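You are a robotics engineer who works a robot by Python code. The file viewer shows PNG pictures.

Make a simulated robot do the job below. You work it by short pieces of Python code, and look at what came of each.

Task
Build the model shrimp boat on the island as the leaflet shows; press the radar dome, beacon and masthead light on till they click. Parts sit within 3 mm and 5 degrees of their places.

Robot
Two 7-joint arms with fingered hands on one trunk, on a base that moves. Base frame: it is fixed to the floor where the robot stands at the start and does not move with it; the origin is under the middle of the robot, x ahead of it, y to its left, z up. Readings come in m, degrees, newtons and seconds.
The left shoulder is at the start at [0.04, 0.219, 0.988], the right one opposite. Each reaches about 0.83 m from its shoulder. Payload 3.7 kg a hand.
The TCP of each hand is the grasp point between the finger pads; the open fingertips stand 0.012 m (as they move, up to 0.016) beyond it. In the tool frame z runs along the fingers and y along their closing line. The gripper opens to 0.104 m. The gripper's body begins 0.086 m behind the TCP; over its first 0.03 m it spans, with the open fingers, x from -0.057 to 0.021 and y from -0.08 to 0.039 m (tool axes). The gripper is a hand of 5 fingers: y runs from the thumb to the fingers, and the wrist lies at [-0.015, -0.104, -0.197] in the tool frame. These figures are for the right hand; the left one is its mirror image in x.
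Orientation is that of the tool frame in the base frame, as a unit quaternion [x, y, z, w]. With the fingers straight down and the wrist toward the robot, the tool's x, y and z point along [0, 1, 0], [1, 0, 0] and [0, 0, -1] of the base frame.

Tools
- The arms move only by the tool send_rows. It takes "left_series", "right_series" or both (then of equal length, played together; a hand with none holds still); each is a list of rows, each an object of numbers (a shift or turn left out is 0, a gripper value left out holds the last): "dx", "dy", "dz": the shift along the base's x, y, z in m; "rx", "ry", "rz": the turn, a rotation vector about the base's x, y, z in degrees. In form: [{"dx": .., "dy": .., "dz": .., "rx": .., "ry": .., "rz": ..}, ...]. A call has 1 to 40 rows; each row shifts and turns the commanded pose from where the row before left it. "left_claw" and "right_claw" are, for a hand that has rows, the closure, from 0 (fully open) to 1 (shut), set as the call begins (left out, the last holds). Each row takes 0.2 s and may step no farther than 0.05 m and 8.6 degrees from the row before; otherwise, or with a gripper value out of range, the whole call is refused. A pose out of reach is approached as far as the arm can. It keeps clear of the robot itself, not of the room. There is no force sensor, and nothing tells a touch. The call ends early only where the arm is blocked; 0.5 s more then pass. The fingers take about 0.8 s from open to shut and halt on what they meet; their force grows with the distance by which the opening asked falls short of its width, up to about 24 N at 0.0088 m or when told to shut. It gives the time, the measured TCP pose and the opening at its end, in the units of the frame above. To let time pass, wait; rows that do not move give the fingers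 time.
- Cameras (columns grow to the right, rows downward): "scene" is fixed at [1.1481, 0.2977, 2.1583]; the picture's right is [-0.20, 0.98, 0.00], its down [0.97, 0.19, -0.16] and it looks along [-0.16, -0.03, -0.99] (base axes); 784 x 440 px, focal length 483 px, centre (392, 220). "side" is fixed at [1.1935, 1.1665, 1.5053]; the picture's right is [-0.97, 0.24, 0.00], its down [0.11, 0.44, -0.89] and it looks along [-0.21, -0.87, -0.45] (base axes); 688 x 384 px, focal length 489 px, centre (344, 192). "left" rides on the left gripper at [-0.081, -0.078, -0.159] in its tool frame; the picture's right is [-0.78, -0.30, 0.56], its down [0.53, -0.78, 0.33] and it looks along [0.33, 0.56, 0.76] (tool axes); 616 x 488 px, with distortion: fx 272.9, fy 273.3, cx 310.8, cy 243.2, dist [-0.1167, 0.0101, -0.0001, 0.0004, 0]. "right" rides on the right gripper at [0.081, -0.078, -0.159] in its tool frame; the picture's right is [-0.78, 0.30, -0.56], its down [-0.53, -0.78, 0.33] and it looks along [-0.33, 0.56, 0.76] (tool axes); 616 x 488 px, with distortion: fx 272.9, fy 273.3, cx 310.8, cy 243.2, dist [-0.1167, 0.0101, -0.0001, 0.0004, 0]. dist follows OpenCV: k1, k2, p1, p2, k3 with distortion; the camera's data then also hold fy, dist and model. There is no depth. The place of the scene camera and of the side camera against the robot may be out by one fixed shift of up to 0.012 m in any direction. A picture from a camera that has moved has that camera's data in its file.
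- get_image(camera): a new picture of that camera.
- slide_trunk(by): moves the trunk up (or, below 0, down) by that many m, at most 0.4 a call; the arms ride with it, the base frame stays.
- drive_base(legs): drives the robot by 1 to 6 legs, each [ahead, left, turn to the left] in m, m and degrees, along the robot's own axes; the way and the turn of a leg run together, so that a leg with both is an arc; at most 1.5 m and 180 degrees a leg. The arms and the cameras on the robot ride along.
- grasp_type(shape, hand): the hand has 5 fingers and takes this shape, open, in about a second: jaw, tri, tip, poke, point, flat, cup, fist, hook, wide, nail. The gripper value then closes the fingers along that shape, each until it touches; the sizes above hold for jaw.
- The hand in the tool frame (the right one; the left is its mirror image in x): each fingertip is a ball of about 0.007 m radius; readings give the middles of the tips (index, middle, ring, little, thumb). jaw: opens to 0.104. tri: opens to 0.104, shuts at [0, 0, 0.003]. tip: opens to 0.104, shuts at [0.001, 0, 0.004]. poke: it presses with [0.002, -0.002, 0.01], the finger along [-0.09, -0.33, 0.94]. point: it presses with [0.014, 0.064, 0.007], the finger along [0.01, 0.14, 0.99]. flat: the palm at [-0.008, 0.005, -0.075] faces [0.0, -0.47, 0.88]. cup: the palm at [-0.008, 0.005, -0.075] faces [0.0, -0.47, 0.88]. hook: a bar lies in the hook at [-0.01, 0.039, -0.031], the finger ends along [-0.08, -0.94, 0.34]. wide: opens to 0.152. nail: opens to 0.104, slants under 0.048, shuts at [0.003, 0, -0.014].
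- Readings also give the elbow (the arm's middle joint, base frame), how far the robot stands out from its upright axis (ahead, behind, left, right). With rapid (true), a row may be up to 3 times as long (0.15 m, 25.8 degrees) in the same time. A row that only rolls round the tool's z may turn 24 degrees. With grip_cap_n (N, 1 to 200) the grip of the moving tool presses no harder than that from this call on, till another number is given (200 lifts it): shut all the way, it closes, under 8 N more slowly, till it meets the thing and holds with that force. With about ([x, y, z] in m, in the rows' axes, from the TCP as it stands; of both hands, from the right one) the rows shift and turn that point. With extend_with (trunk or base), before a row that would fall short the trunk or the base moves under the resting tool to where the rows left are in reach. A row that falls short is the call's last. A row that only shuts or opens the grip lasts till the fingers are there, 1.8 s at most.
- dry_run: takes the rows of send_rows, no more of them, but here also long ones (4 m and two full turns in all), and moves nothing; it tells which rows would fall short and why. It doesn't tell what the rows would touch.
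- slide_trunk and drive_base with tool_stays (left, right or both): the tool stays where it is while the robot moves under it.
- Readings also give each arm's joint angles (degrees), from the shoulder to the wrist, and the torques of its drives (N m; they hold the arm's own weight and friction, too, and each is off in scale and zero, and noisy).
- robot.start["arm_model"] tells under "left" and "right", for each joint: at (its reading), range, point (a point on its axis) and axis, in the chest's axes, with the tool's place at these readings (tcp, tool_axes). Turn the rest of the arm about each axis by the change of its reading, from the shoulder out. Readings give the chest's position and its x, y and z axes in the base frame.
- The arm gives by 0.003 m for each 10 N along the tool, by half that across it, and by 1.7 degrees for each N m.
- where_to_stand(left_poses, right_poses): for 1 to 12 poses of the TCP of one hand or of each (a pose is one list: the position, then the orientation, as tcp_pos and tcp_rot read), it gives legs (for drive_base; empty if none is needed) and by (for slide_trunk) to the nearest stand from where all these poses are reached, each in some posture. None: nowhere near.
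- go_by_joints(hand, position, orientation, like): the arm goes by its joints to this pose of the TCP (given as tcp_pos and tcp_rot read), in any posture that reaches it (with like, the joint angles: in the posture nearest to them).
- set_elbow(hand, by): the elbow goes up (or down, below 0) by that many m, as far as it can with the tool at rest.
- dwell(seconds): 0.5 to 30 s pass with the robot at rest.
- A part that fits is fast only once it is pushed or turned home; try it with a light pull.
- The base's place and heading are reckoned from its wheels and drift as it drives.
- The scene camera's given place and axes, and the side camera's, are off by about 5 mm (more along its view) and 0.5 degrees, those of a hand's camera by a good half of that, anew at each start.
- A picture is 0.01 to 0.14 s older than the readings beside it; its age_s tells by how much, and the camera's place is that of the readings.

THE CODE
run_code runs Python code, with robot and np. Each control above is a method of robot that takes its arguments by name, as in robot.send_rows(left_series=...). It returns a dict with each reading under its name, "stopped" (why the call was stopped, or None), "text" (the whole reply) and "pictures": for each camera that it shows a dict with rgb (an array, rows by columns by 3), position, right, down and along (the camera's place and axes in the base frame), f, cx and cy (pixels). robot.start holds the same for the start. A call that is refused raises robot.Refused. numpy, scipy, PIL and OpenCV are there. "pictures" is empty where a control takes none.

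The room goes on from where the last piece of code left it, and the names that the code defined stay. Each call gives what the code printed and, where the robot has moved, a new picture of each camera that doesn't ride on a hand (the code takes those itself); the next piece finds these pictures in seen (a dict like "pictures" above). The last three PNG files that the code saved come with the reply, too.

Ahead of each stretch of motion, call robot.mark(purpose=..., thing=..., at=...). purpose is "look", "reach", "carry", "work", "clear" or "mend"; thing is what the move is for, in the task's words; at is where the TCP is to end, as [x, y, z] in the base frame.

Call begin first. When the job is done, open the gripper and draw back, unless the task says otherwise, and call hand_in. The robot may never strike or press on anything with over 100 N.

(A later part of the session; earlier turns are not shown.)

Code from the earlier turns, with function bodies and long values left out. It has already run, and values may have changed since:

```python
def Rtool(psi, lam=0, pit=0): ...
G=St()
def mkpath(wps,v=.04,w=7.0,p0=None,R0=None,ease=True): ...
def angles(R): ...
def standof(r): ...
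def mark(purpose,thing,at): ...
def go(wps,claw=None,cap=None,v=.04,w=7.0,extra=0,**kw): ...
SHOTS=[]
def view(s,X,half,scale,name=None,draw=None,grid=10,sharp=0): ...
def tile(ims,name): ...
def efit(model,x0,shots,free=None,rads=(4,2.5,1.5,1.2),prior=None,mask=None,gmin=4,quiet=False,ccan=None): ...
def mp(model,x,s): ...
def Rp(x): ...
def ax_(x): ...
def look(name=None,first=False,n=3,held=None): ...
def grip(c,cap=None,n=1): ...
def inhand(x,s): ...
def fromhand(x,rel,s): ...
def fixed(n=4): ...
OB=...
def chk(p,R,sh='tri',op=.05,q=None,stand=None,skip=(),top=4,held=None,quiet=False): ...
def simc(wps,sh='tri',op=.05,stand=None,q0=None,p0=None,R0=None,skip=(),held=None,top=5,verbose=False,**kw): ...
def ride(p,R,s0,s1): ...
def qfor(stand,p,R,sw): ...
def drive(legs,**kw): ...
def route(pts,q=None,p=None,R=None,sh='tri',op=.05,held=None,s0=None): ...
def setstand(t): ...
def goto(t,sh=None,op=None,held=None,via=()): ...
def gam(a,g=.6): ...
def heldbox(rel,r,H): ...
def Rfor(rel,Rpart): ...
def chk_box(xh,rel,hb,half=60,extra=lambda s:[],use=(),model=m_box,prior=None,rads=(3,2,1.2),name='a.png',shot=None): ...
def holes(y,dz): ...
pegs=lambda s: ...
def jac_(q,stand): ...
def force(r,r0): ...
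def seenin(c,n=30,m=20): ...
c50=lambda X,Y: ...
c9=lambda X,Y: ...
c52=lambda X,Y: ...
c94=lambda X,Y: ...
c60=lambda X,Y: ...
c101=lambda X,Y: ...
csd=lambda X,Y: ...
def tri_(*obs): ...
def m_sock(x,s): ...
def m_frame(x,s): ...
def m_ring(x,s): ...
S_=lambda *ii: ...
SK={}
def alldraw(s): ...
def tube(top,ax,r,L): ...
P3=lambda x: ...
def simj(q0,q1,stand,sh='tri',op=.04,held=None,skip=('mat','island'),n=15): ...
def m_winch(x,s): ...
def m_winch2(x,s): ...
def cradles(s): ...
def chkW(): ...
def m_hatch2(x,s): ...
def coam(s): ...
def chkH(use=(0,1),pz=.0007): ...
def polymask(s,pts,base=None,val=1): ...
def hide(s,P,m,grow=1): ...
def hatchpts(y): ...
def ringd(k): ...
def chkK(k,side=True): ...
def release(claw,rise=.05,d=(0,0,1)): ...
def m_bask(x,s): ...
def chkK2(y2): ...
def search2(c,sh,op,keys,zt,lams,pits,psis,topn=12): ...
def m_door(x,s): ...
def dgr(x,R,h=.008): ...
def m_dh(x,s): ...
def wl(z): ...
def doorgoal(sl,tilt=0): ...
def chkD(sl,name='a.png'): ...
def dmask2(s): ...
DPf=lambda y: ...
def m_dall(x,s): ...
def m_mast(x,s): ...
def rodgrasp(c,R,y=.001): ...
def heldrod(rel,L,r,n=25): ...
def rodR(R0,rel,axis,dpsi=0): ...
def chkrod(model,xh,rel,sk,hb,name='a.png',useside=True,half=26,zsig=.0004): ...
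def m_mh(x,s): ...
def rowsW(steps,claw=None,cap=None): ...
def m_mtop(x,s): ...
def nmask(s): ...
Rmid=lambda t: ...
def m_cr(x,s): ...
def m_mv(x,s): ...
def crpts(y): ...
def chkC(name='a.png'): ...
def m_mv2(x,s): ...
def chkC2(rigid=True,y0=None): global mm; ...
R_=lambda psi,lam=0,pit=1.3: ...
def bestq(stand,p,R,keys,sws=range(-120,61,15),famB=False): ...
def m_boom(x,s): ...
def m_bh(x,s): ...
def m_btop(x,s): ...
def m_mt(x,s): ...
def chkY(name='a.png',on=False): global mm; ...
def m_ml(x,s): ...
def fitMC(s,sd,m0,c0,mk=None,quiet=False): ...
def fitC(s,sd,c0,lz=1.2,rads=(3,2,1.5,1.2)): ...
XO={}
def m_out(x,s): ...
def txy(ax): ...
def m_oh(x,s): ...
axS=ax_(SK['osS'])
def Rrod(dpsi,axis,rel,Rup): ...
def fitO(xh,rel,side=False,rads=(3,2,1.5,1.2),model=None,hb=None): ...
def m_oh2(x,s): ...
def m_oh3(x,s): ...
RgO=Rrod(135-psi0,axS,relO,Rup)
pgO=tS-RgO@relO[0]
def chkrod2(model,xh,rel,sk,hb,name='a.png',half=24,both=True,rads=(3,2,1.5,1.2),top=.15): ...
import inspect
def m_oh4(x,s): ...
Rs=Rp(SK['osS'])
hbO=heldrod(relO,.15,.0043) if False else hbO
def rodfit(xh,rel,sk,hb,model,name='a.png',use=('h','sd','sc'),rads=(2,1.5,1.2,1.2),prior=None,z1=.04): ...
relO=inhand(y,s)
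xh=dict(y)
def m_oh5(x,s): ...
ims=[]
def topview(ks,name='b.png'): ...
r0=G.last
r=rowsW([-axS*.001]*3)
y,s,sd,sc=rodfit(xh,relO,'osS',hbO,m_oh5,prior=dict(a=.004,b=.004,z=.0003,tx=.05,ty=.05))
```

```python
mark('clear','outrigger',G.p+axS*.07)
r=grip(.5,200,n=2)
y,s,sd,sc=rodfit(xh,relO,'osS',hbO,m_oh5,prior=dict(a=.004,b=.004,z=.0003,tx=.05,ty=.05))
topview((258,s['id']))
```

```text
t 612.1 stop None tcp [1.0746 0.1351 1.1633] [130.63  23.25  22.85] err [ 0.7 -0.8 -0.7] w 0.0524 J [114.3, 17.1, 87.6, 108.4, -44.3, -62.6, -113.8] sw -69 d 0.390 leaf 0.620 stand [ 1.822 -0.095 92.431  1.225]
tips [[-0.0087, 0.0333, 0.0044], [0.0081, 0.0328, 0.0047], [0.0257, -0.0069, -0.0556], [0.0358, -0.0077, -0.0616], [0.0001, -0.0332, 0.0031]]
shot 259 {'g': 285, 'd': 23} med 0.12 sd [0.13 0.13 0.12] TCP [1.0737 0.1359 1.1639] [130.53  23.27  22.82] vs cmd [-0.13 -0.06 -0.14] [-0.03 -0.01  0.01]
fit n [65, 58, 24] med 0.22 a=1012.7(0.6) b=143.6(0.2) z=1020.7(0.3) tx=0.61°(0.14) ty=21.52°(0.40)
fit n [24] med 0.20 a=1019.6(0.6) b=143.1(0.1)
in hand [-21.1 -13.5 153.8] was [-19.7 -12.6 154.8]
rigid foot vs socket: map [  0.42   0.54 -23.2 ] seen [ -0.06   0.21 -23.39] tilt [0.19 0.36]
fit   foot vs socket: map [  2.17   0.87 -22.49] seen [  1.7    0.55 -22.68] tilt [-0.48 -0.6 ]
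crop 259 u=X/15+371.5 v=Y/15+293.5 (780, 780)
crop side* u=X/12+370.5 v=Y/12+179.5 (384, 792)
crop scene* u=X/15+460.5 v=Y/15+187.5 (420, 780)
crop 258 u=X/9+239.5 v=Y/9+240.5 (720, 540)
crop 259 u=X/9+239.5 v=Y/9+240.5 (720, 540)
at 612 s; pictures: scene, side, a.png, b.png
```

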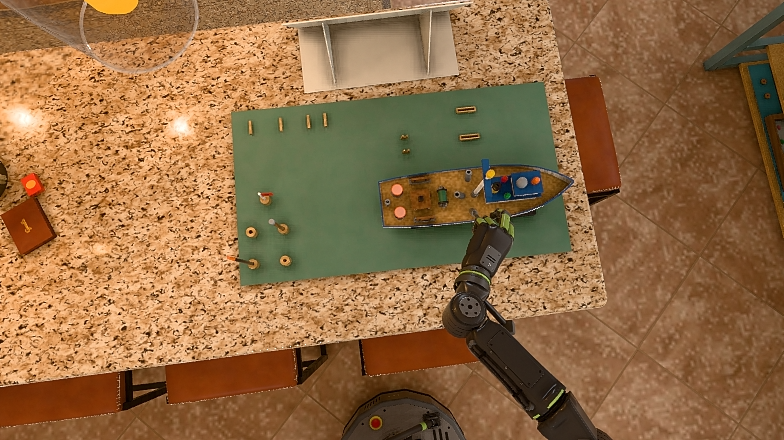

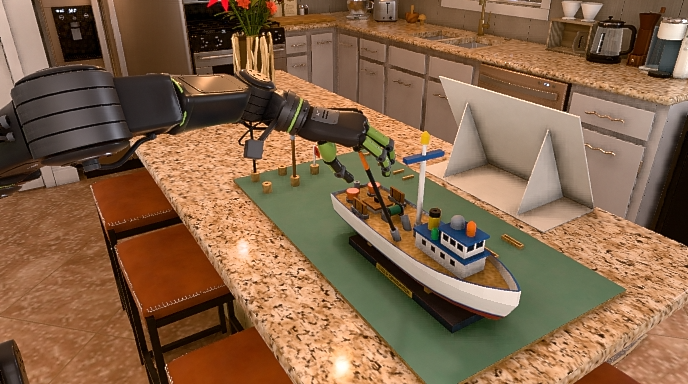

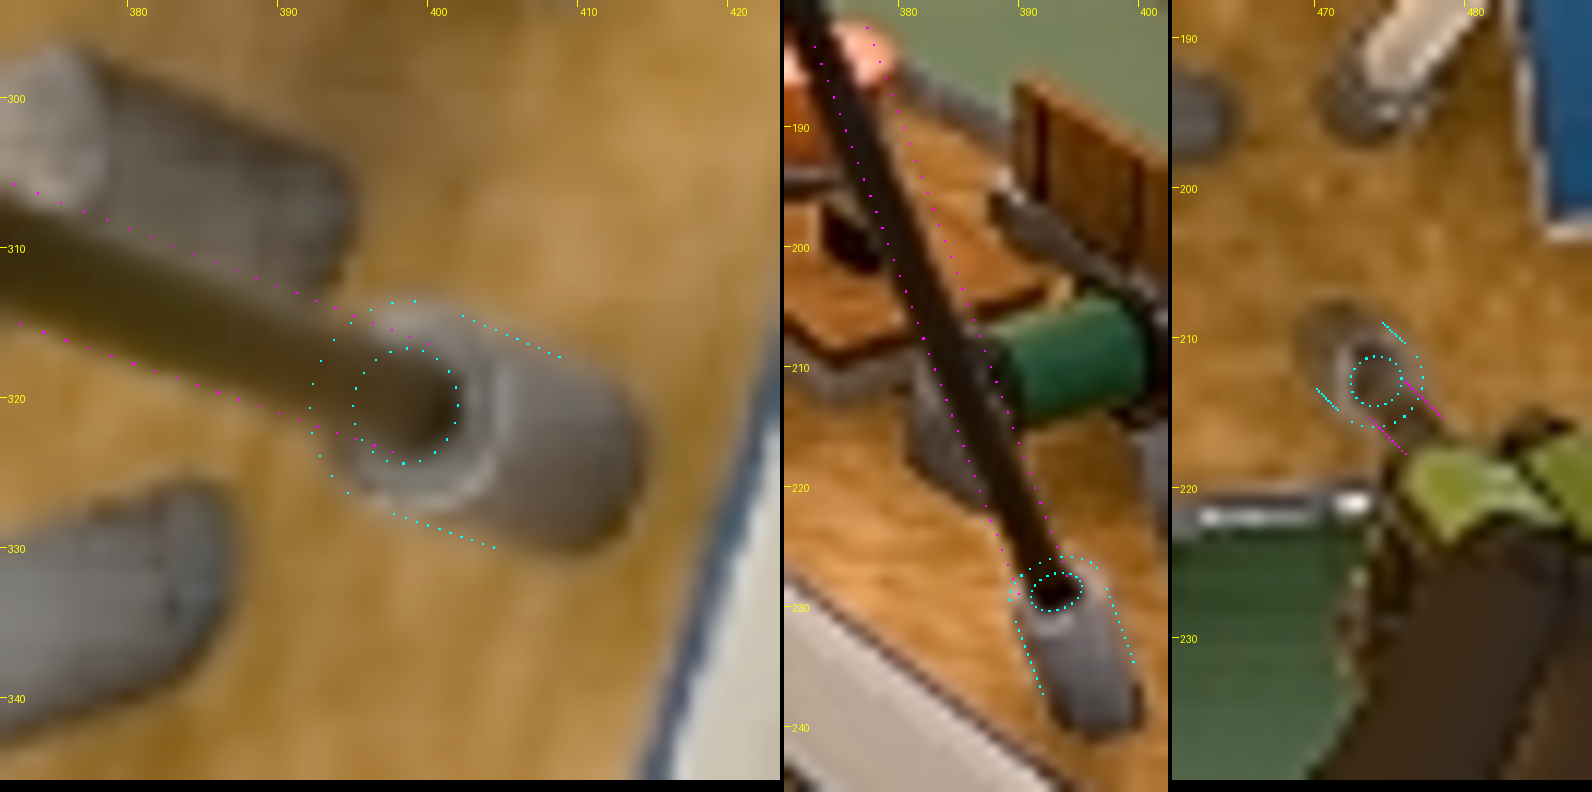

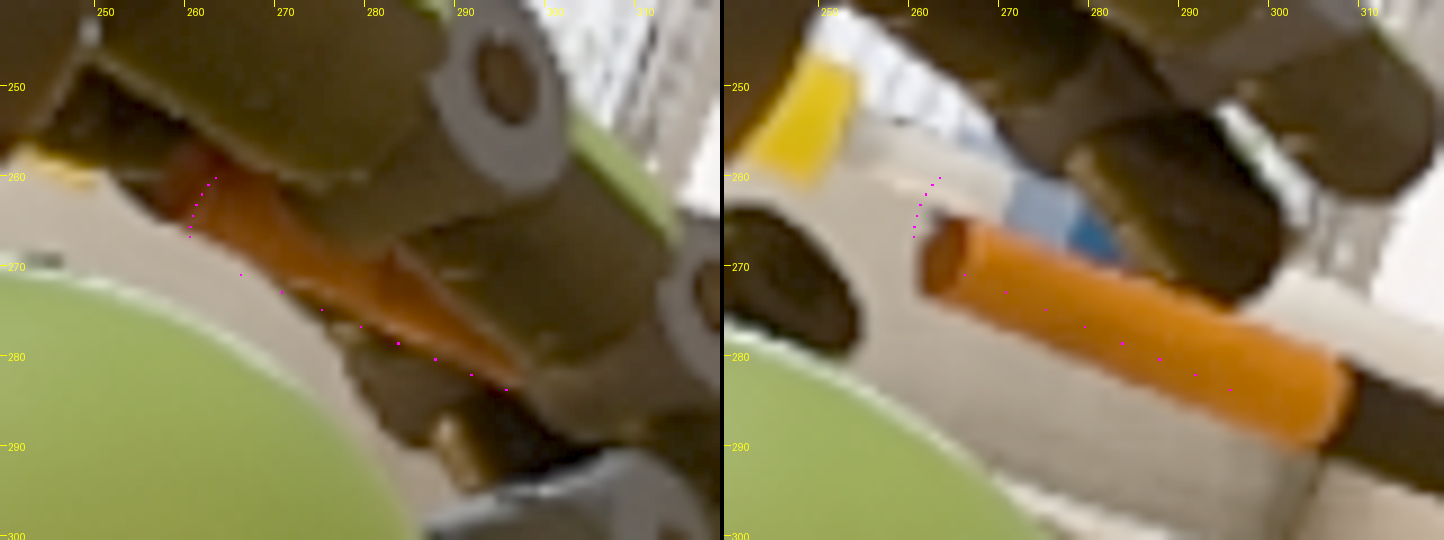

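```python
x=dict(XO['out1']);print(x)
x=dict(xh);x.update(ty=np.radians(23.8),tx=np.radians(.5),t0=.028);c=P3(SK['osS'])-ax_(x)*.021;x.update(a=c[0],b=c[1],z=c[2])
yS=efit(m_out,x,[s,sd],['a','b','z','tx','ty'],rads=(3,2,1.5,1.2),prior=dict(a=.002,b=.002,z=.005))
print('foot',np.round(Rs.T@(P3(yS)-P3(SK['osS']))*1e3,2),'tilt',np.round(np.degrees(Rs.T@ax_(yS))[:2],2),'top',P3(yS)+ax_(yS)*yS['L'])
tile([gam(view(s,P3(yS)+ax_(yS)*.14,(90,55),5,draw=[mp(m_out,yS,s)]),.7),gam(view(sd,P3(yS)+ax_(yS)*.11,(26,48),8,draw=[mp(m_out,yS,sd)]),.9)],'a.png')
print(list(OB.keys()))
```

```text
{'a': 1.0686232071631865, 'b': -0.4047147442105603, 'z': 0.9335, 'tx': -0.0003870155939663968, 'ty': -0.0003978212683352257, 'r': 0.003948400856763651, 'r2': 0.004036346424939959, 't0': 0.035, 'L': 0.2032176710017074, 'hc': 0.03483987952907585, 'r1': 0.003874005897245794, 'r3': 0.003058021437881012}
fit n [86, 91] med 0.16 a=1011.2(0.4) b=143.3(0.1) z=1023.4(0.3) tx=0.44°(0.05) ty=24.23°(0.16)
foot [ -0.13   0.54 -20.58] tilt [ 2.23 -0.42] top [1.0949 0.1418 1.2093]
crop 259 u=X/5+239.5 v=Y/5+238.5 (900, 550)
crop side* u=X/8+350.5 v=Y/8+144.5 (416, 768)
['mat', 'island', 'leaf', 'hull', 'cabin', 'p1', 'p2', 'funnel', 'green', 'ms', 'bs', 'os1', 'os2', 'fs', 'lamp', 'h_mast', 'out1', 'h_out1', 'h_out2', 'h_boom', 'flag', 'h_flag', 'cloth', 'stick0', 'stick1', 'stick2', 'stick3', 'red', 'wh', 'whroof', 'dome', 'crS', 'crP', 'co', 'slS', 'slP', 'rS', 'rP', 'beacon', 'wholder', 'winch', 'axle', 'hatch', 'knob', 'bkS', 'bkP', 'h_door2', 'h_door1', 'door2', 'door1', 'mast', 'cross', 'boom', 'boomcap', 'yellow']
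at 612 s; pictures: a.png
```

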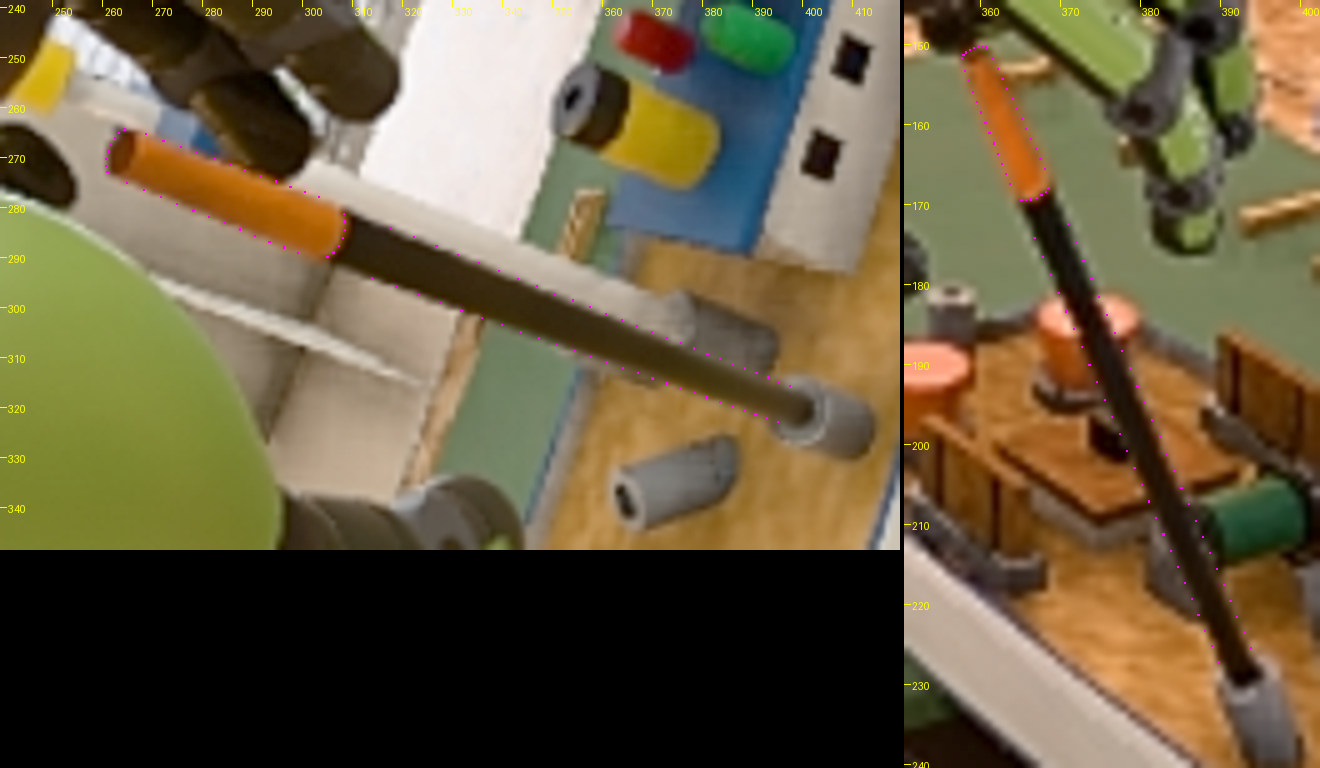

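```python
topS=P3(yS)+ax_(yS)*yS['L'];OB['outS']=tube(topS,ax_(yS),.0042,.185)
print(RgO,pgO, RgO.T@[0,0,1])
M5=standof(G.last);print(M5)
c1=np.array([1.0686,-.4047,.9335]);axP=ax_(SK['osP']);RsP=Rp(SK['osP'])
keys=[k for k in OB if k not in('mat',)]
for psi in (190,200,210,220):
    R=Rtool(psi,-5,5);p=rodgrasp(c1+[0,0,.155],R);print(psi,bestq(M5,p,R,[k for k in keys],famB=True));chk(p,R,'tri',.04,skip=('out1',))
```

```text
[[-0.6036 -0.6027 -0.522 ]
 [-0.7127  0.7014  0.0143]
 [ 0.3575  0.3806 -0.8528]] [1.0832 0.1344 1.1852] [ 0.3575  0.3806 -0.8528]
(np.float64(1.8215838706267864), np.float64(-0.09533903398904635), 92.42520316240119, np.float64(1.2253999999999998))
190 (np.float64(1.1565670699187591), -105, 29, 141, np.float64(0.539), array([108.,  99.,  57.,  64., -41., -86., -59.]))
boomcap/index 82.0 boom/index 83.8 h_out1/thumb 124.5 h_boom/index 134.7
200 (np.float64(1.352880842364836), -105, 34, 141, np.float64(0.525), array([127.,  96.,  38.,  69., -45., -81., -51.]))
boomcap/index 85.8 boom/index 87.6 h_out1/thumb 124.5 h_boom/index 134.6
210 None
boomcap/index 90.1 boom/index 91.8 h_out1/thumb 124.5 h_boom/index 134.9
220 (np.float64(1.223831078599004), -90, 31, 141, np.float64(0.509), array([139.,  84.,  37.,  75., -65., -62., -38.]))
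boomcap/index 94.6 boom/index 96.4 h_out1/thumb 124.5 h_out2/thumb 134.3
at 612 s; pictures: none, as the robot has not moved
```

```python
C2=(1.498,0.492,138.2,1.2254)
def relfor(lam,pit,h):
    R=Rtool(0,lam,pit);c=np.array([0,0,0.]);p=rodgrasp(c+[0,0,h],R);return (R.T@(c-p),R.T)
for lam,pit in ((-5,5),(0,4),(-10,5),(5,5)):
  rel=relfor(lam,pit,.155);hr=heldrod(rel,.2035,.004)
  for psi in (150,165,180,195,210,225):
    R=Rrod(0,axP,rel,Rtool(psi,lam,pit));p=P3(SK['osP'])-axP*.021-R@rel[0]
    b=bestq(C2,p,R,keys,famB=True);b2=bestq(C2,p+axP*.06,R,keys,famB=True);h=chk(p,R,'tri',.05,quiet=True)
    print(lam,pit,psi,angles(R),np.round(p,3),None if b is None else (round(b[0],2),)+b[1:],None if b2 is None else round(b2[0],2),' '.join('%s/%s %.0f'%(k,n,d*1e3) for d,k,n in h[:3]))
```

```text
-5 5 150 [149.55 -16.01 -14.13] [0.868 0.142 1.171] (np.float64(0.91), -30, 23, 119, np.float64(0.555), array([ 147.,   42.,   96.,   57., -125.,  -89.,  -75.])) 0.28 cross/thumb 31 yellow/thumb 65 mast/thumb 65
-5 5 165 [164.87 -10.65 -16.3 ] [0.869 0.142 1.171] (np.float64(1.23), -45, 31, 123, np.float64(0.529), array([ 138.,   35.,   89.,   68., -114.,  -84.,  -71.])) 0.95 cross/thumb 25 yellow/thumb 57 mast/thumb 60
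-5 5 180 [-179.54   -4.85  -17.02] [0.869 0.142 1.171] (np.float64(1.33), -60, 33, 121, np.float64(0.505), array([ 128.,   29.,   83.,   76., -105.,  -82.,  -64.])) 1.16 cross/thumb 21 yellow/thumb 53 mast/thumb 55
-5 5 195 [-163.97    0.94  -16.21] [0.869 0.143 1.171] (np.float64(1.71), -60, 43, 125, np.float64(0.488), array([ 127.,   23.,   84.,   82., -110.,  -72.,  -51.])) 1.48 cross/thumb 22 yellow/thumb 53 mast/thumb 55
-5 5 210 [-148.67    6.26  -13.96] [0.869 0.143 1.171] (np.float64(1.71), -75, 43, 126, np.float64(0.477), array([ 116.,   20.,   78.,   85., -105.,  -72.,  -39.])) 1.59 cross/thumb 25 yellow/thumb 57 mast/thumb 59
-5 5 225 [-133.8    10.73  -10.45] [0.869 0.143 1.171] (np.float64(1.59), -90, 40, 131, np.float64(0.476), array([ 105.,   18.,   72.,   85., -103.,  -75.,  -24.])) 1.68 cross/thumb 31 yellow/thumb 64 mast/thumb 66
0 4 150 [148.91 -11.18 -15.01] [0.868 0.142 1.171] (np.float64(0.94), -45, 24, 119, np.float64(0.546), array([ 138.,   38.,   89.,   61., -114.,  -91.,  -82.])) 0.53 cross/thumb 31 yellow/thumb 64 mast/thumb 65
0 4 165 [164.32  -5.83 -17.23] [0.869 0.142 1.171] (np.float64(1.28), -45, 32, 126, np.float64(0.522), array([ 138.,   32.,   90.,   70., -116.,  -80.,  -73.])) 1.09 cross/thumb 25 yellow/thumb 57 mast/thumb 59
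0 4 180 [180.   0. -18.] [0.869 0.143 1.171] (np.float64(1.46), -60, 37, 126, np.float64(0.502), array([ 128.,   27.,   84.,   77., -108.,  -78.,  -65.])) 1.21 cross/thumb 21 yellow/thumb 53 mast/thumb 56
0 4 195 [-164.32    5.83  -17.23] [0.869 0.143 1.171] (np.float64(1.73), -60, 43, 129, np.float64(0.489), array([ 127.,   22.,   85.,   81., -114.,  -69.,  -51.])) 1.56 cross/thumb 22 yellow/thumb 54 mast/thumb 56
0 4 210 [-148.91   11.18  -15.01] [0.869 0.143 1.171] (np.float64(1.67), -75, 42, 132, np.float64(0.483), array([ 116.,   19.,   80.,   83., -110.,  -71.,  -38.])) 1.52 cross/thumb 26 yellow/thumb 59 mast/thumb 61
0 4 225 [-133.96   15.68  -11.51] [0.868 0.144 1.171] (np.float64(1.6), -90, 40, 138, np.float64(0.486), array([ 105.,   18.,   73.,   82., -108.,  -75.,  -23.])) 1.52 cross/thumb 31 yellow/thumb 66 mast/thumb 66
-10 5 150 [149.97 -20.88 -14.27] [0.868 0.141 1.17 ] (np.float64(0.85), -30, 21, 111, np.float64(0.566), array([ 147.,   46.,   96.,   52., -124.,  -94.,  -70.])) -0.01 cross/thumb 31 mast/thumb 65 yellow/thumb 66
-10 5 165 [165.31 -15.51 -16.4 ] [0.868 0.142 1.171] (np.float64(1.07), -45, 27, 117, np.float64(0.538), array([ 138.,   38.,   88.,   64., -113.,  -88.,  -67.])) 0.76 cross/thumb 24 yellow/thumb 58 mast/thumb 60
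-10 5 180 [-179.09   -9.7   -17.07] [0.869 0.142 1.171] (np.float64(1.26), -45, 32, 124, np.float64(0.511), array([ 138.,   31.,   89.,   74., -115.,  -77.,  -58.])) 1.14 cross/thumb 21 yellow/thumb 53 mast/thumb 56
-10 5 195 [-163.52   -3.91  -16.23] [0.869 0.142 1.171] (np.float64(1.6), -60, 40, 122, np.float64(0.49), array([ 128.,   25.,   83.,   81., -107.,  -75.,  -50.])) 1.37 cross/thumb 22 yellow/thumb 52 mast/thumb 55
-10 5 210 [-148.22    1.38  -13.93] [0.869 0.143 1.171] (np.float64(1.71), -60, 43, 125, np.float64(0.475), array([ 127.,   20.,   85.,   86., -113.,  -65.,  -35.])) 1.57 cross/thumb 25 yellow/thumb 56 mast/thumb 58
-10 5 225 [-133.36    5.83  -10.39] [0.869 0.143 1.171] (np.float64(1.58), -75, 40, 128, np.float64(0.469), array([ 116.,   17.,   80.,   87., -110.,  -67.,  -22.])) 1.67 cross/thumb 30 yellow/thumb 63 mast/thumb 65
5 5 150 [148.67  -6.26 -13.96] [0.869 0.142 1.171] (np.float64(1.13), -45, 28, 124, np.float64(0.531), array([ 138.,   35.,   89.,   67., -114.,  -87.,  -88.])) 0.85 cross/thumb 31 yellow/thumb 62 mast/thumb 65
5 5 165 [163.97  -0.94 -16.21] [0.869 0.143 1.171] (np.float64(1.28), -45, 32, 128, np.float64(0.509), array([ 138.,   28.,   90.,   75., -116.,  -75.,  -77.])) 1.17 cross/thumb 24 yellow/thumb 55 mast/thumb 58
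5 5 180 [179.54   4.85 -17.02] [0.869 0.143 1.171] (np.float64(1.64), -60, 41, 127, np.float64(0.492), array([ 127.,   23.,   84.,   81., -108.,  -74.,  -68.])) 1.39 cross/thumb 21 yellow/thumb 52 mast/thumb 55
5 5 195 [-164.87   10.65  -16.3 ] [0.869 0.143 1.171] (np.float64(1.68), -60, 42, 131, np.float64(0.482), array([ 126.,   19.,   87.,   84., -116.,  -65.,  -52.])) 1.6 cross/thumb 22 yellow/thumb 54 mast/thumb 56
5 5 210 [-149.55   16.01  -14.13] [0.868 0.144 1.171] (np.float64(1.58), -75, 40, 136, np.float64(0.481), array([ 115.,   17.,   81.,   84., -113.,  -67.,  -38.])) 1.64 cross/thumb 25 yellow/thumb 59 mast/thumb 61
5 5 225 [-134.65   20.53  -10.68] [0.868 0.144 1.171] (np.float64(1.58), -90, 39, 143, np.float64(0.488), array([ 104.,   16.,   74.,   82., -112.,  -72.,  -23.])) 1.44 cross/thumb 31 mast/thumb 66 yellow/thumb 67
at 612 s; pictures: none, as the robot has not moved
```

```python
Rg1=Rtool(200,-5,5);pg1=rodgrasp(c1+[0,0,.155],Rg1);print(pg1)
up=ax_(yS)
wps=[(G.p+up*.03,G.R),(G.p+up*.075,G.R),(np.array([1.125,.03,1.26]),Rtool(145,17,18)),(np.array([1.11,-.2,1.24]),Rtool(175,3,10)),(pg1+[0.005,.03,.095],Rtool(197,-5,5)),(pg1+[0,0,.062],Rg1)]
q,_,_=simc(wps,'tri',.052,skip=('mat','island'),verbose=True)
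simc([(pg1,Rg1)],'tri',.04,q0=q,p0=pg1+[0,0,.062],R0=Rg1,skip=('mat','island'),v=.02)
rows,_,_=mkpath(wps);print(robot.dry_run(left_series=rows)['text'][:600])
```

```text
[ 1.07   -0.4047  1.0924]
0 [1.082 0.136 1.181] [ 116.   15.   86.  108.  -47.  -62. -112.] -69
1 [1.098 0.135 1.219] [ 119.   12.   81.  110.  -54.  -63. -108.] -68
2 [1.11  0.129 1.241] [ 121.    9.   78.  110.  -60.  -63. -104.] -68
3 [1.119 0.092 1.253] [ 125.   10.   74.  111.  -66.  -65. -102.] -66
4 [1.124 0.045 1.259] [ 129.   13.   69.  111.  -72.  -68. -102.] -63
5 [1.125 0.007 1.26 ] [ 131.   17.   65.  111.  -75.  -69. -101.] -61
6 [ 1.124 -0.031  1.258] [134.  20.  62. 110. -77. -69. -98.] -60
7 [ 1.121 -0.069  1.255] [137.  24.  59. 109. -79. -69. -96.] -58
8 [ 1.119 -0.108  1.252] [140.  28.  56. 107. -81. -68. -92.] -57
9 [ 1.115 -0.146  1.247] [143.  32.  52. 104. -83. -68. -89.] -56
10 [ 1.112 -0.183  1.242] [147.  37.  48. 100. -84. -68. -84.] -56
11 [ 1.107 -0.221  1.237] [151.  41.  44.  96. -85. -68. -81.] -56
12 [ 1.101 -0.259  1.229] [157.  46.  39.  91. -86. -68. -77.] -56
13 [ 1.092 -0.297  1.22 ] [163.  50.  33.  85. -86. -67. -72.] -56
14 [ 1.084 -0.333  1.208] [171.  55.  26.  78. -87. -66. -66.] -57
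15 [ 1.077 -0.365  1.193] [181.  58.  18.  71. -88. -64. -61.] -57
16 [ 1.072 -0.393  1.17 ] [189.  60.  12.  67. -88. -61. -58.] -56
17 [ 1.07  -0.405  1.154] [194.  61.  10.  66. -88. -59. -58.] -55
rows 18 margin [-24.  32.  61.  33.  76.  46.  60.] dmax 0.535 end q [194.  61.  10.  66. -88. -59. -58.] sw -55 | outS/ring@0 16.6 out1/thumb@17 24.8 cross/middle@0 34.9 yellow/middle@0 67.9 mast/middle@0 69.6
rows 5 margin [-27.  83. 135.  64.  76.  57. 106.] dmax 0.533 end q [197.  64.  12.  69. -83. -53. -66.] sw -52 | out1/index@1 16.2 boomcap/index@4 85.8 boom/index@4 87.6 h_out1/thumb@4 124.5 h_boom/index@4 134.6
every row is in reach
left fingertips at the last pose, as now bent (base frame): [[1.072, -0.103, 1.154], [1.082, -0.117, 1.152], [1.131, -0.107, 1.206], [1.139, -0.116, 1.211], [1.13, -0.07, 1.148]]
at 612 s; pictures: scene, side
```

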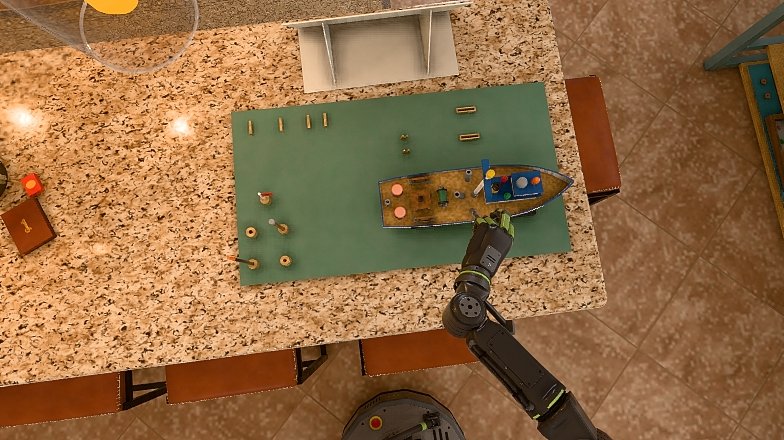

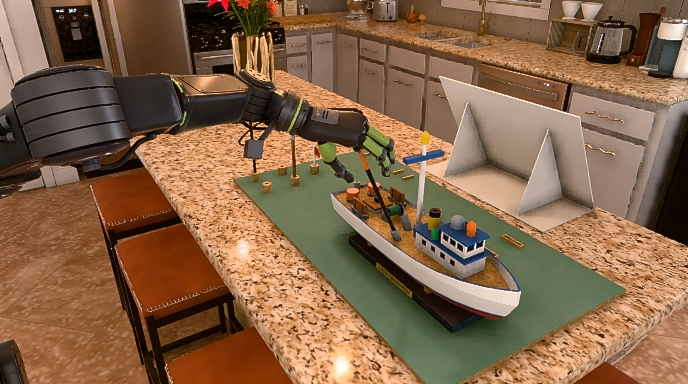

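```python
w1=[(G.p+up*.03,G.R),(G.p+up*.07,G.R),(G.p+up*.09+np.array([.005,-.02,.005]),G.R)]
q1,p1,R1=simc(w1,'tri',.052,skip=('mat','island'))
ppre=pg1+[0,0,.065]
for sw in (-75,-90,-100):
    q2=qfor(M5,ppre,Rg1,sw);print(sw,np.round(q2));simj(q1,q2,M5,'tri',.052)
```

```text
rows 4 margin [ 47.  33.  61.  32. 105.  49.  60.] dmax 0.390 end q [ 123.   10.   76.  112.  -59.  -66. -107.] sw -67 | outS/ring@0 16.6 cross/middle@0 34.4 yellow/middle@0 67.5 mast/middle@0 69.3 funnel/index@0 115.9
-75 [ 13. 109. 172.  65. -73. -70. -56.]
path [[1.12, 0.12, 1.25], [1.11, 0.04, 1.0], [1.15, -0.13, 0.87], [1.17, -0.3, 0.88], [1.12, -0.4, 1.01]] zmin 0.859 | out1/index@0.9 -8 outS/index@0.1 -7 h_out2/index@0.7 10 h_out1/middle@0.8 10
-90 [ 22. 102. 150.  65. -61. -78. -52.]
path [[1.12, 0.12, 1.25], [1.09, 0.05, 1.04], [1.11, -0.1, 0.92], [1.12, -0.26, 0.92], [1.1, -0.38, 1.03]] zmin 0.903 | out1/palm@0.9 -16 h_out2/middle@0.7 -15 outS/index@0.1 -11 hull/middle@0.3 2
-100 [ 44.  98. 121.  65. -53. -83. -49.]
path [[1.12, 0.12, 1.25], [1.08, 0.06, 1.1], [1.06, -0.06, 1.0], [1.06, -0.21, 0.98], [1.07, -0.34, 1.06]] zmin 0.976 | hull/middle@0.4 -20 door2/middle@0.4 -4 out1/ring@0.9 -4 bkS/index@0.4 -2
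at 612 s; pictures: none, as the robot has not moved
```

```python
for th in (112,120,127):
    st=(M5[0],M5[1],th,M5[3]);p2,R2=ride(p1,R1,M5,st);print(th,np.round(p2,3),angles(R2))
    for psi in (170,185,200):
        R=Rtool(psi,-5,5);p=rodgrasp(c1+[0,0,.155],R)
        print('  ',psi,bestq(st,p,R,keys,famB=True))
        mid=(p2+p)/2;mid[2]=1.22
        simc([(p+[0,0,.10]+(p2-p)*[.25,.25,0],Rtool(psi-5,0,7)),(p+[0,0,.065],R),(p,R)],'tri',.052,stand=st,q0=q1,p0=p2,R0=R2,skip=('mat','island'))
route([(M5[0],M5[1],122)],q=q1,p=p1,R=R1)
```

```text
112 [ 1.086 -0.133  1.251] [150.1   23.27  22.82]
   170 (np.float64(1.208264173775487), -75, 30, 141, np.float64(0.529), array([128.,  69.,  64.,  68., -63., -85., -83.]))
rows 10 margin [16. 36. 72. 34. 82. 36. 66.] dmax 0.538 end q [152.  64.  59.  68. -79. -73. -87.] sw -54 | out1/ring@9 19.8 boomcap/index@9 71.4 boom/index@9 73.0 h_out1/thumb@9 124.9 h_boom/middle@9 132.1
   185 (np.float64(1.5753672062338426), -75, 39, 141, np.float64(0.503), array([121.,  63.,  70.,  77., -63., -76., -74.]))
rows 10 margin [24. 35. 72. 34. 82. 46. 67.] dmax 0.513 end q [144.  58.  67.  77. -77. -63. -79.] sw -55 | out1/ring@9 19.9 boomcap/index@9 77.7 boom/index@9 79.5 h_out1/thumb@9 124.9 h_boom/middle@9 133.0
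   200 (np.float64(1.9873222933445283), -75, 50, 141, np.float64(0.484), array([117.,  57.,  75.,  83., -66., -65., -62.]))
rows 12 margin [31. 34. 72. 33. 80. 50. 68.] dmax 0.494 end q [137.  54.  72.  83. -77. -53. -67.] sw -56 | out1/ring@11 20.0 boomcap/index@11 84.8 boom/index@11 86.6 h_out1/thumb@11 124.9 h_boom/index@11 133.6
120 [ 1.098 -0.236  1.251] [158.1   23.27  22.82]
   170 (np.float64(1.594191861798484), -60, 40, 141, np.float64(0.519), array([130.,  56.,  78.,  71., -74., -75., -85.]))
rows 8 margin [30. 36. 69. 36. 82. 38. 67.] dmax 0.528 end q [137.  55.  78.  71. -80. -71. -86.] sw -53 | out1/ring@7 19.8 boomcap/index@7 71.4 boom/index@7 73.0 h_out1/thumb@7 124.9 h_boom/middle@7 132.1
   185 (np.float64(1.7215207751956292), -60, 43, 141, np.float64(0.494), array([127.,  50.,  81.,  80., -73., -65., -77.]))
rows 9 margin [36. 35. 66. 35. 82. 47. 68.] dmax 0.503 end q [132.  49.  81.  80. -77. -61. -78.] sw -55 | out1/ring@8 19.9 boomcap/index@8 77.7 boom/index@8 79.5 h_out1/thumb@8 124.9 h_boom/middle@8 133.0
   200 (np.float64(2.05608040349003), -75, 51, 141, np.float64(0.476), array([111.,  46.,  82.,  85., -66., -64., -60.]))
rows 10 margin [41. 33. 63. 34. 81. 51. 69.] dmax 0.487 end q [126.  44.  84.  85. -76. -52. -65.] sw -58 | out1/ring@9 20.0 boomcap/index@9 84.8 boom/index@9 86.6 h_out1/thumb@9 124.9 h_boom/index@9 133.6
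127 [ 1.121 -0.323  1.251] [165.1   23.27  22.82]
   170 (np.float64(1.664744027886697), -60, 42, 141, np.float64(0.515), array([122.,  47.,  87.,  73., -74., -73., -84.]))
rows 8 margin [38. 35. 58. 36. 82. 38. 68.] dmax 0.524 end q [127.  47.  89.  73. -78. -70. -85.] sw -54 | out1/ring@7 19.8 boomcap/index@7 71.4 boom/index@7 73.0 h_out1/thumb@7 124.9 h_boom/middle@7 132.1
   185 (np.float64(1.9524210406546814), -60, 49, 141, np.float64(0.491), array([121.,  41.,  89.,  81., -73., -63., -75.]))
rows 8 margin [42. 34. 57. 35. 83. 47. 69.] dmax 0.500 end q [123.  41.  90.  81. -75. -61. -75.] sw -57 | out1/ring@7 19.9 boomcap/index@7 77.7 boom/index@7 79.5 h_out1/thumb@7 124.9 h_boom/middle@7 133.0
   200 (np.float64(2.132827357267735), -75, 53, 141, np.float64(0.475), array([108.,  36.,  87.,  86., -67., -62., -58.]))
rows 9 margin [46. 33. 56. 34. 81. 51. 69.] dmax 0.485 end q [119.  35.  91.  86. -75. -53. -61.] sw -62 | out1/ring@8 20.0 boomcap/index@8 84.8 boom/index@8 86.6 h_out1/thumb@8 124.9 h_boom/index@8 133.6
[ 0.     0.    29.575] base centre to st1 0.392 | arm ('outS', 'index') 40 hand ends [ 1.1  -0.26  1.25]
at 612 s; pictures: none, as the robot has not moved
```

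```python
w1=[(G.p+up*.03,G.R),(G.p+up*.07,G.R),(G.p+up*.10+np.array([.0,-.02,.005]),Rtool(135,18,18))]
mark('clear','outrigger',w1[-1][0])
r=go(w1,v=.03)
Rg1=Rtool(187,-5,5);pg1=rodgrasp(c1+[0,0,.155],Rg1);ppre=pg1+[0,0,.07]
mark('reach','outrigger',pg1)
r=goto((M5[0],M5[1],122));print(G.p,angles(G.R));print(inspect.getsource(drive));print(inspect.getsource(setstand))
```

```text
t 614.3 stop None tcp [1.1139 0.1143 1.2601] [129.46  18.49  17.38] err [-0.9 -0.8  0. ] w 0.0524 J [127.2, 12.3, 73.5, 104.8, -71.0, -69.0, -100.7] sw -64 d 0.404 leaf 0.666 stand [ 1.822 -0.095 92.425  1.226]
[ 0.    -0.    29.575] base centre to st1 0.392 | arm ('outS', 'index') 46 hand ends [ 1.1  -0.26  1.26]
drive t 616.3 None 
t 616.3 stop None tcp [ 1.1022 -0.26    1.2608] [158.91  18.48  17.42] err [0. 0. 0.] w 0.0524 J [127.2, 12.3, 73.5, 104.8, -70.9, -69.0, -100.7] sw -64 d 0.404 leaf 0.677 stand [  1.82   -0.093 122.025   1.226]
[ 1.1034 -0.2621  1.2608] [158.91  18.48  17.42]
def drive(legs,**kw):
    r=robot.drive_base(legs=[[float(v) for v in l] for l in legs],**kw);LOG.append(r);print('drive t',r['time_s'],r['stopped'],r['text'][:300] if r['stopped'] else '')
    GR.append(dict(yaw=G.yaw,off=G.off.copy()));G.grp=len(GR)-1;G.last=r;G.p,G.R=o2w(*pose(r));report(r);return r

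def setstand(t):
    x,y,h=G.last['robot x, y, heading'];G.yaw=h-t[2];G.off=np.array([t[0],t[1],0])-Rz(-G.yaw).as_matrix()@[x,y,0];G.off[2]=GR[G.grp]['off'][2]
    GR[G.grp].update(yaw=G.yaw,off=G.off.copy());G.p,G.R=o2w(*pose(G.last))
at 616 s; pictures: scene, side
```

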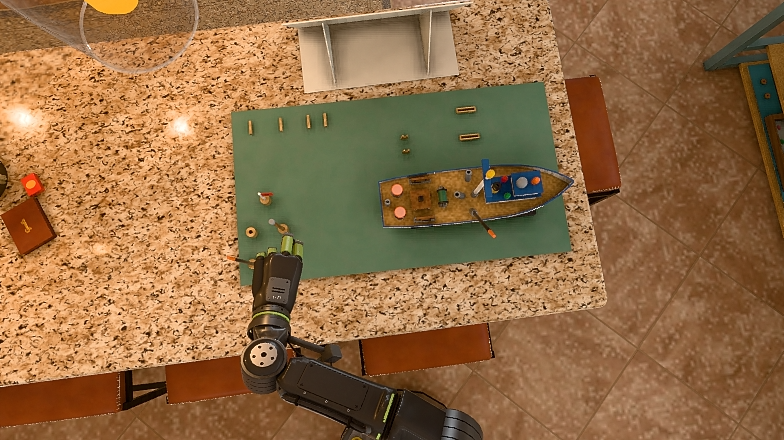

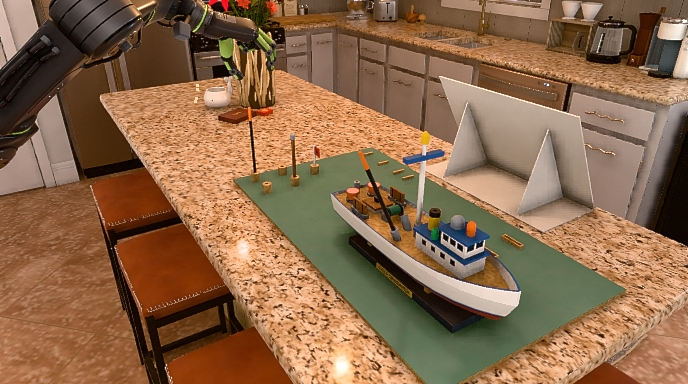

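```python
s1=look(first=True)
wps=[(ppre+[.008,.04,.04],Rtool(180,0,8)),(ppre,Rg1)]
simc(wps,'tri',.052,skip=('mat','island'))
r=go(wps,claw=.62)
s=look();sc,sd=fixed(5)
x1=efit(m_out,XO['out1'],[s1,s,sd],['a','b','tx','ty'],rads=(3,2,1.5,1.2))
cg=P3(x1)+ax_(x1)*.155;print(cg)
tile([gam(view(s,P3(x1)+ax_(x1)*.14,(90,60),5,draw=[mp(m_out,x1,s)]),.7),gam(view(s1,P3(x1)+ax_(x1)*.13,(70,60),5,draw=[mp(m_out,x1,s1)]),.7)],'a.png')
```

```text
shot 260 {'g': 510, 'd': 0} med 0.11 sd [0.11 0.07 0.14] TCP [ 1.1016 -0.2599  1.2609] [158.65  18.51  17.26] vs cmd [-1.82  2.23  0.06] [-0.08 -0.14 -0.26]
rows 7 margin [38. 38. 72. 42. 82. 46. 75.] dmax 0.500 end q [132.  43.  75.  78. -82. -66. -68.] sw -59 | out1/thumb@6 28.3 boomcap/index@6 113.3 boom/index@6 114.5 flag/index@6 188.3 cloth/index@6 190.6
t 618.2 stop None tcp [ 1.0707 -0.4058  1.1604] [-172.34   -5.06    5.06] err [ 0.7 -0.7 -2. ] w 0.0378 J [132.4, 42.9, 74.4, 78.8, -81.2, -66.3, -67.9] sw -59 d 0.497 leaf 0.614 stand [  1.82   -0.096 121.636   1.227]
shot 261 {'g': 450, 'd': 0} med 0.11 sd [0.09 0.16 0.1 ] TCP [ 1.071  -0.4048  1.1606] [-172.35   -5.07    5.01] vs cmd [ 1.02  0.25 -1.78] [0.05 0.04 0.21]
fit n [91, 91, 90] med 0.19 a=1067.8(0.6) b=-405.3(0.7) tx=-0.13°(0.22) ty=0.09°(0.19)
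[ 1.0681 -0.4049  1.0885]
crop 261 u=X/5+268.5 v=Y/5+261.5 (900, 600)
crop 260 u=X/5+304.5 v=Y/5+347.5 (700, 600)
at 618 s; pictures: scene, side, a.png
```

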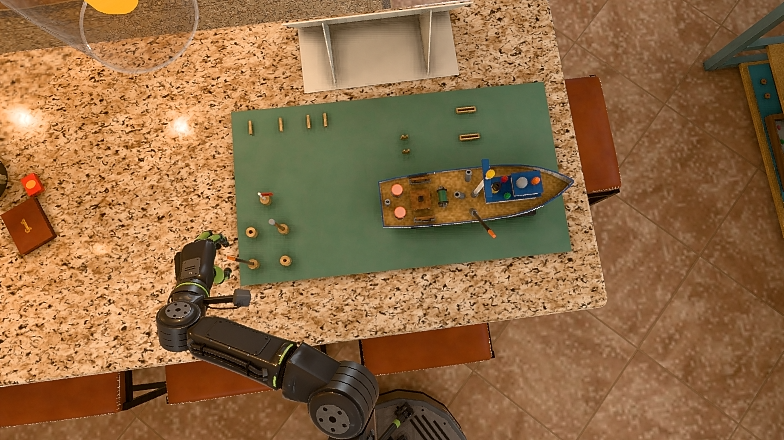

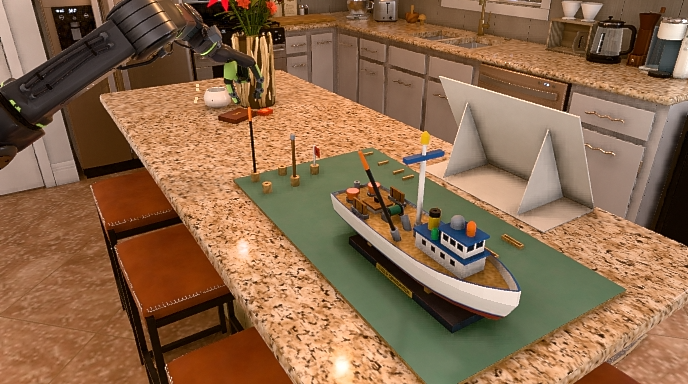

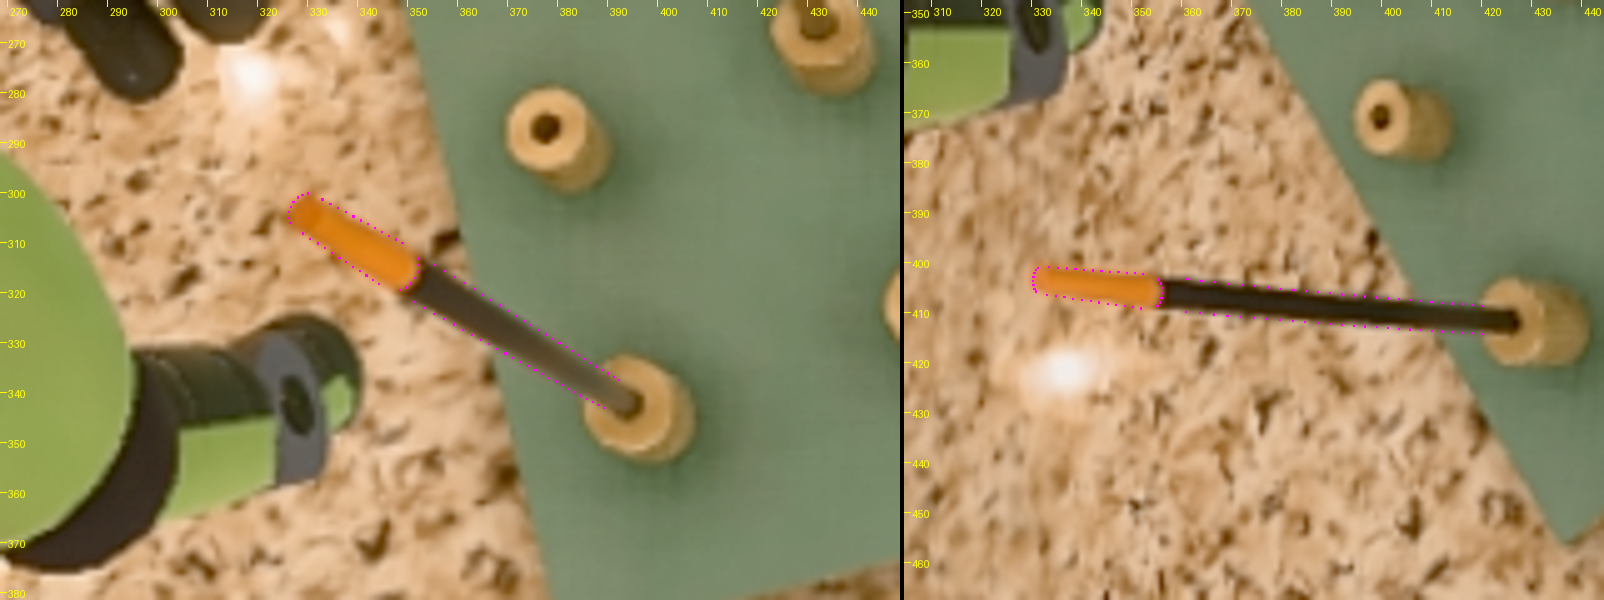

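```python
pg1=rodgrasp(cg,Rg1,y=.002)
r=go([(pg1+[0,0,.035],Rg1),(pg1,Rg1)],v=.025,claw=.7)
s=look();print(np.round(G.R.T@(cg-G.p)*1e3,1))
r=grip(1,2.5)
s=look();T0=.03
x2=efit(m_oh5,x1,[s,fixed(5)[1]],['a','b','tx','ty'],rads=(3,2,1.5,1.2),prior=dict(a=.001,b=.001))
rel=inhand(x2,s);print(rel[0],rel[1][:,2],rel[0]+rel[1][:,2]*.153)
tile([gam(view(s,P3(x2)+ax_(x2)*.14,(90,60),8,draw=[mp(m_out,x2,s)]),.7)],'a.png')
```

```text
t 619.4 stop None tcp [ 1.0704 -0.4049  1.0919] [-172.87   -4.75    4.89] err [-0.1  0.2 -0.4] w 0.0318 J [129.0, 46.1, 83.7, 82.1, -75.8, -60.5, -76.6] sw -56 d 0.486 leaf 0.600 stand [  1.82   -0.096 121.641   1.229]
shot 262 {'g': 613, 'd': 0} med 0.11 sd [0.05 0.1  0.06] TCP [ 1.0707 -0.405   1.0924] [-172.86   -4.91    4.95] vs cmd [0.28 0.2  0.12] [-0.11 -0.04 -0.29]
[-0.   2.3  4.1]
t 621.1 stop None tcp [ 1.0705 -0.4048  1.0922] [-172.87   -4.75    4.89] err [-0.2  0.1 -0.2] w 0.0004 J [129.0, 46.1, 83.7, 82.1, -75.8, -60.5, -76.6] sw -56 d 0.486 leaf 0.601 stand [  1.82   -0.096 121.638   1.229]
tips [[-0.0093, 0.0035, 0.0048], [0.0087, 0.0052, 0.0033], [0.025, -0.0073, -0.0575], [0.0363, -0.0075, -0.0635], [-0.0001, -0.0105, 0.0032]]
shot 263 {'g': 701, 'd': 0} med 0.06 sd [0.05 0.08 0.06] TCP [ 1.0706 -0.4049  1.0928] [-172.89   -4.91    4.96] vs cmd [-0.17  0.12  0.38] [ 0.    0.01 -0.03]
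fit n [68, 72] med 0.19 a=1067.5(0.7) b=-404.7(0.8) tx=0.27°(0.51) ty=0.78°(0.45)
[ 0.0131 -0.0108  0.1584] [-0.0791  0.0734 -0.9942] [0.001  0.0005 0.0063]
crop 263 u=X/8+235.5 v=Y/8+243.5 (1440, 960)
at 621 s; pictures: scene, side, a.png
```

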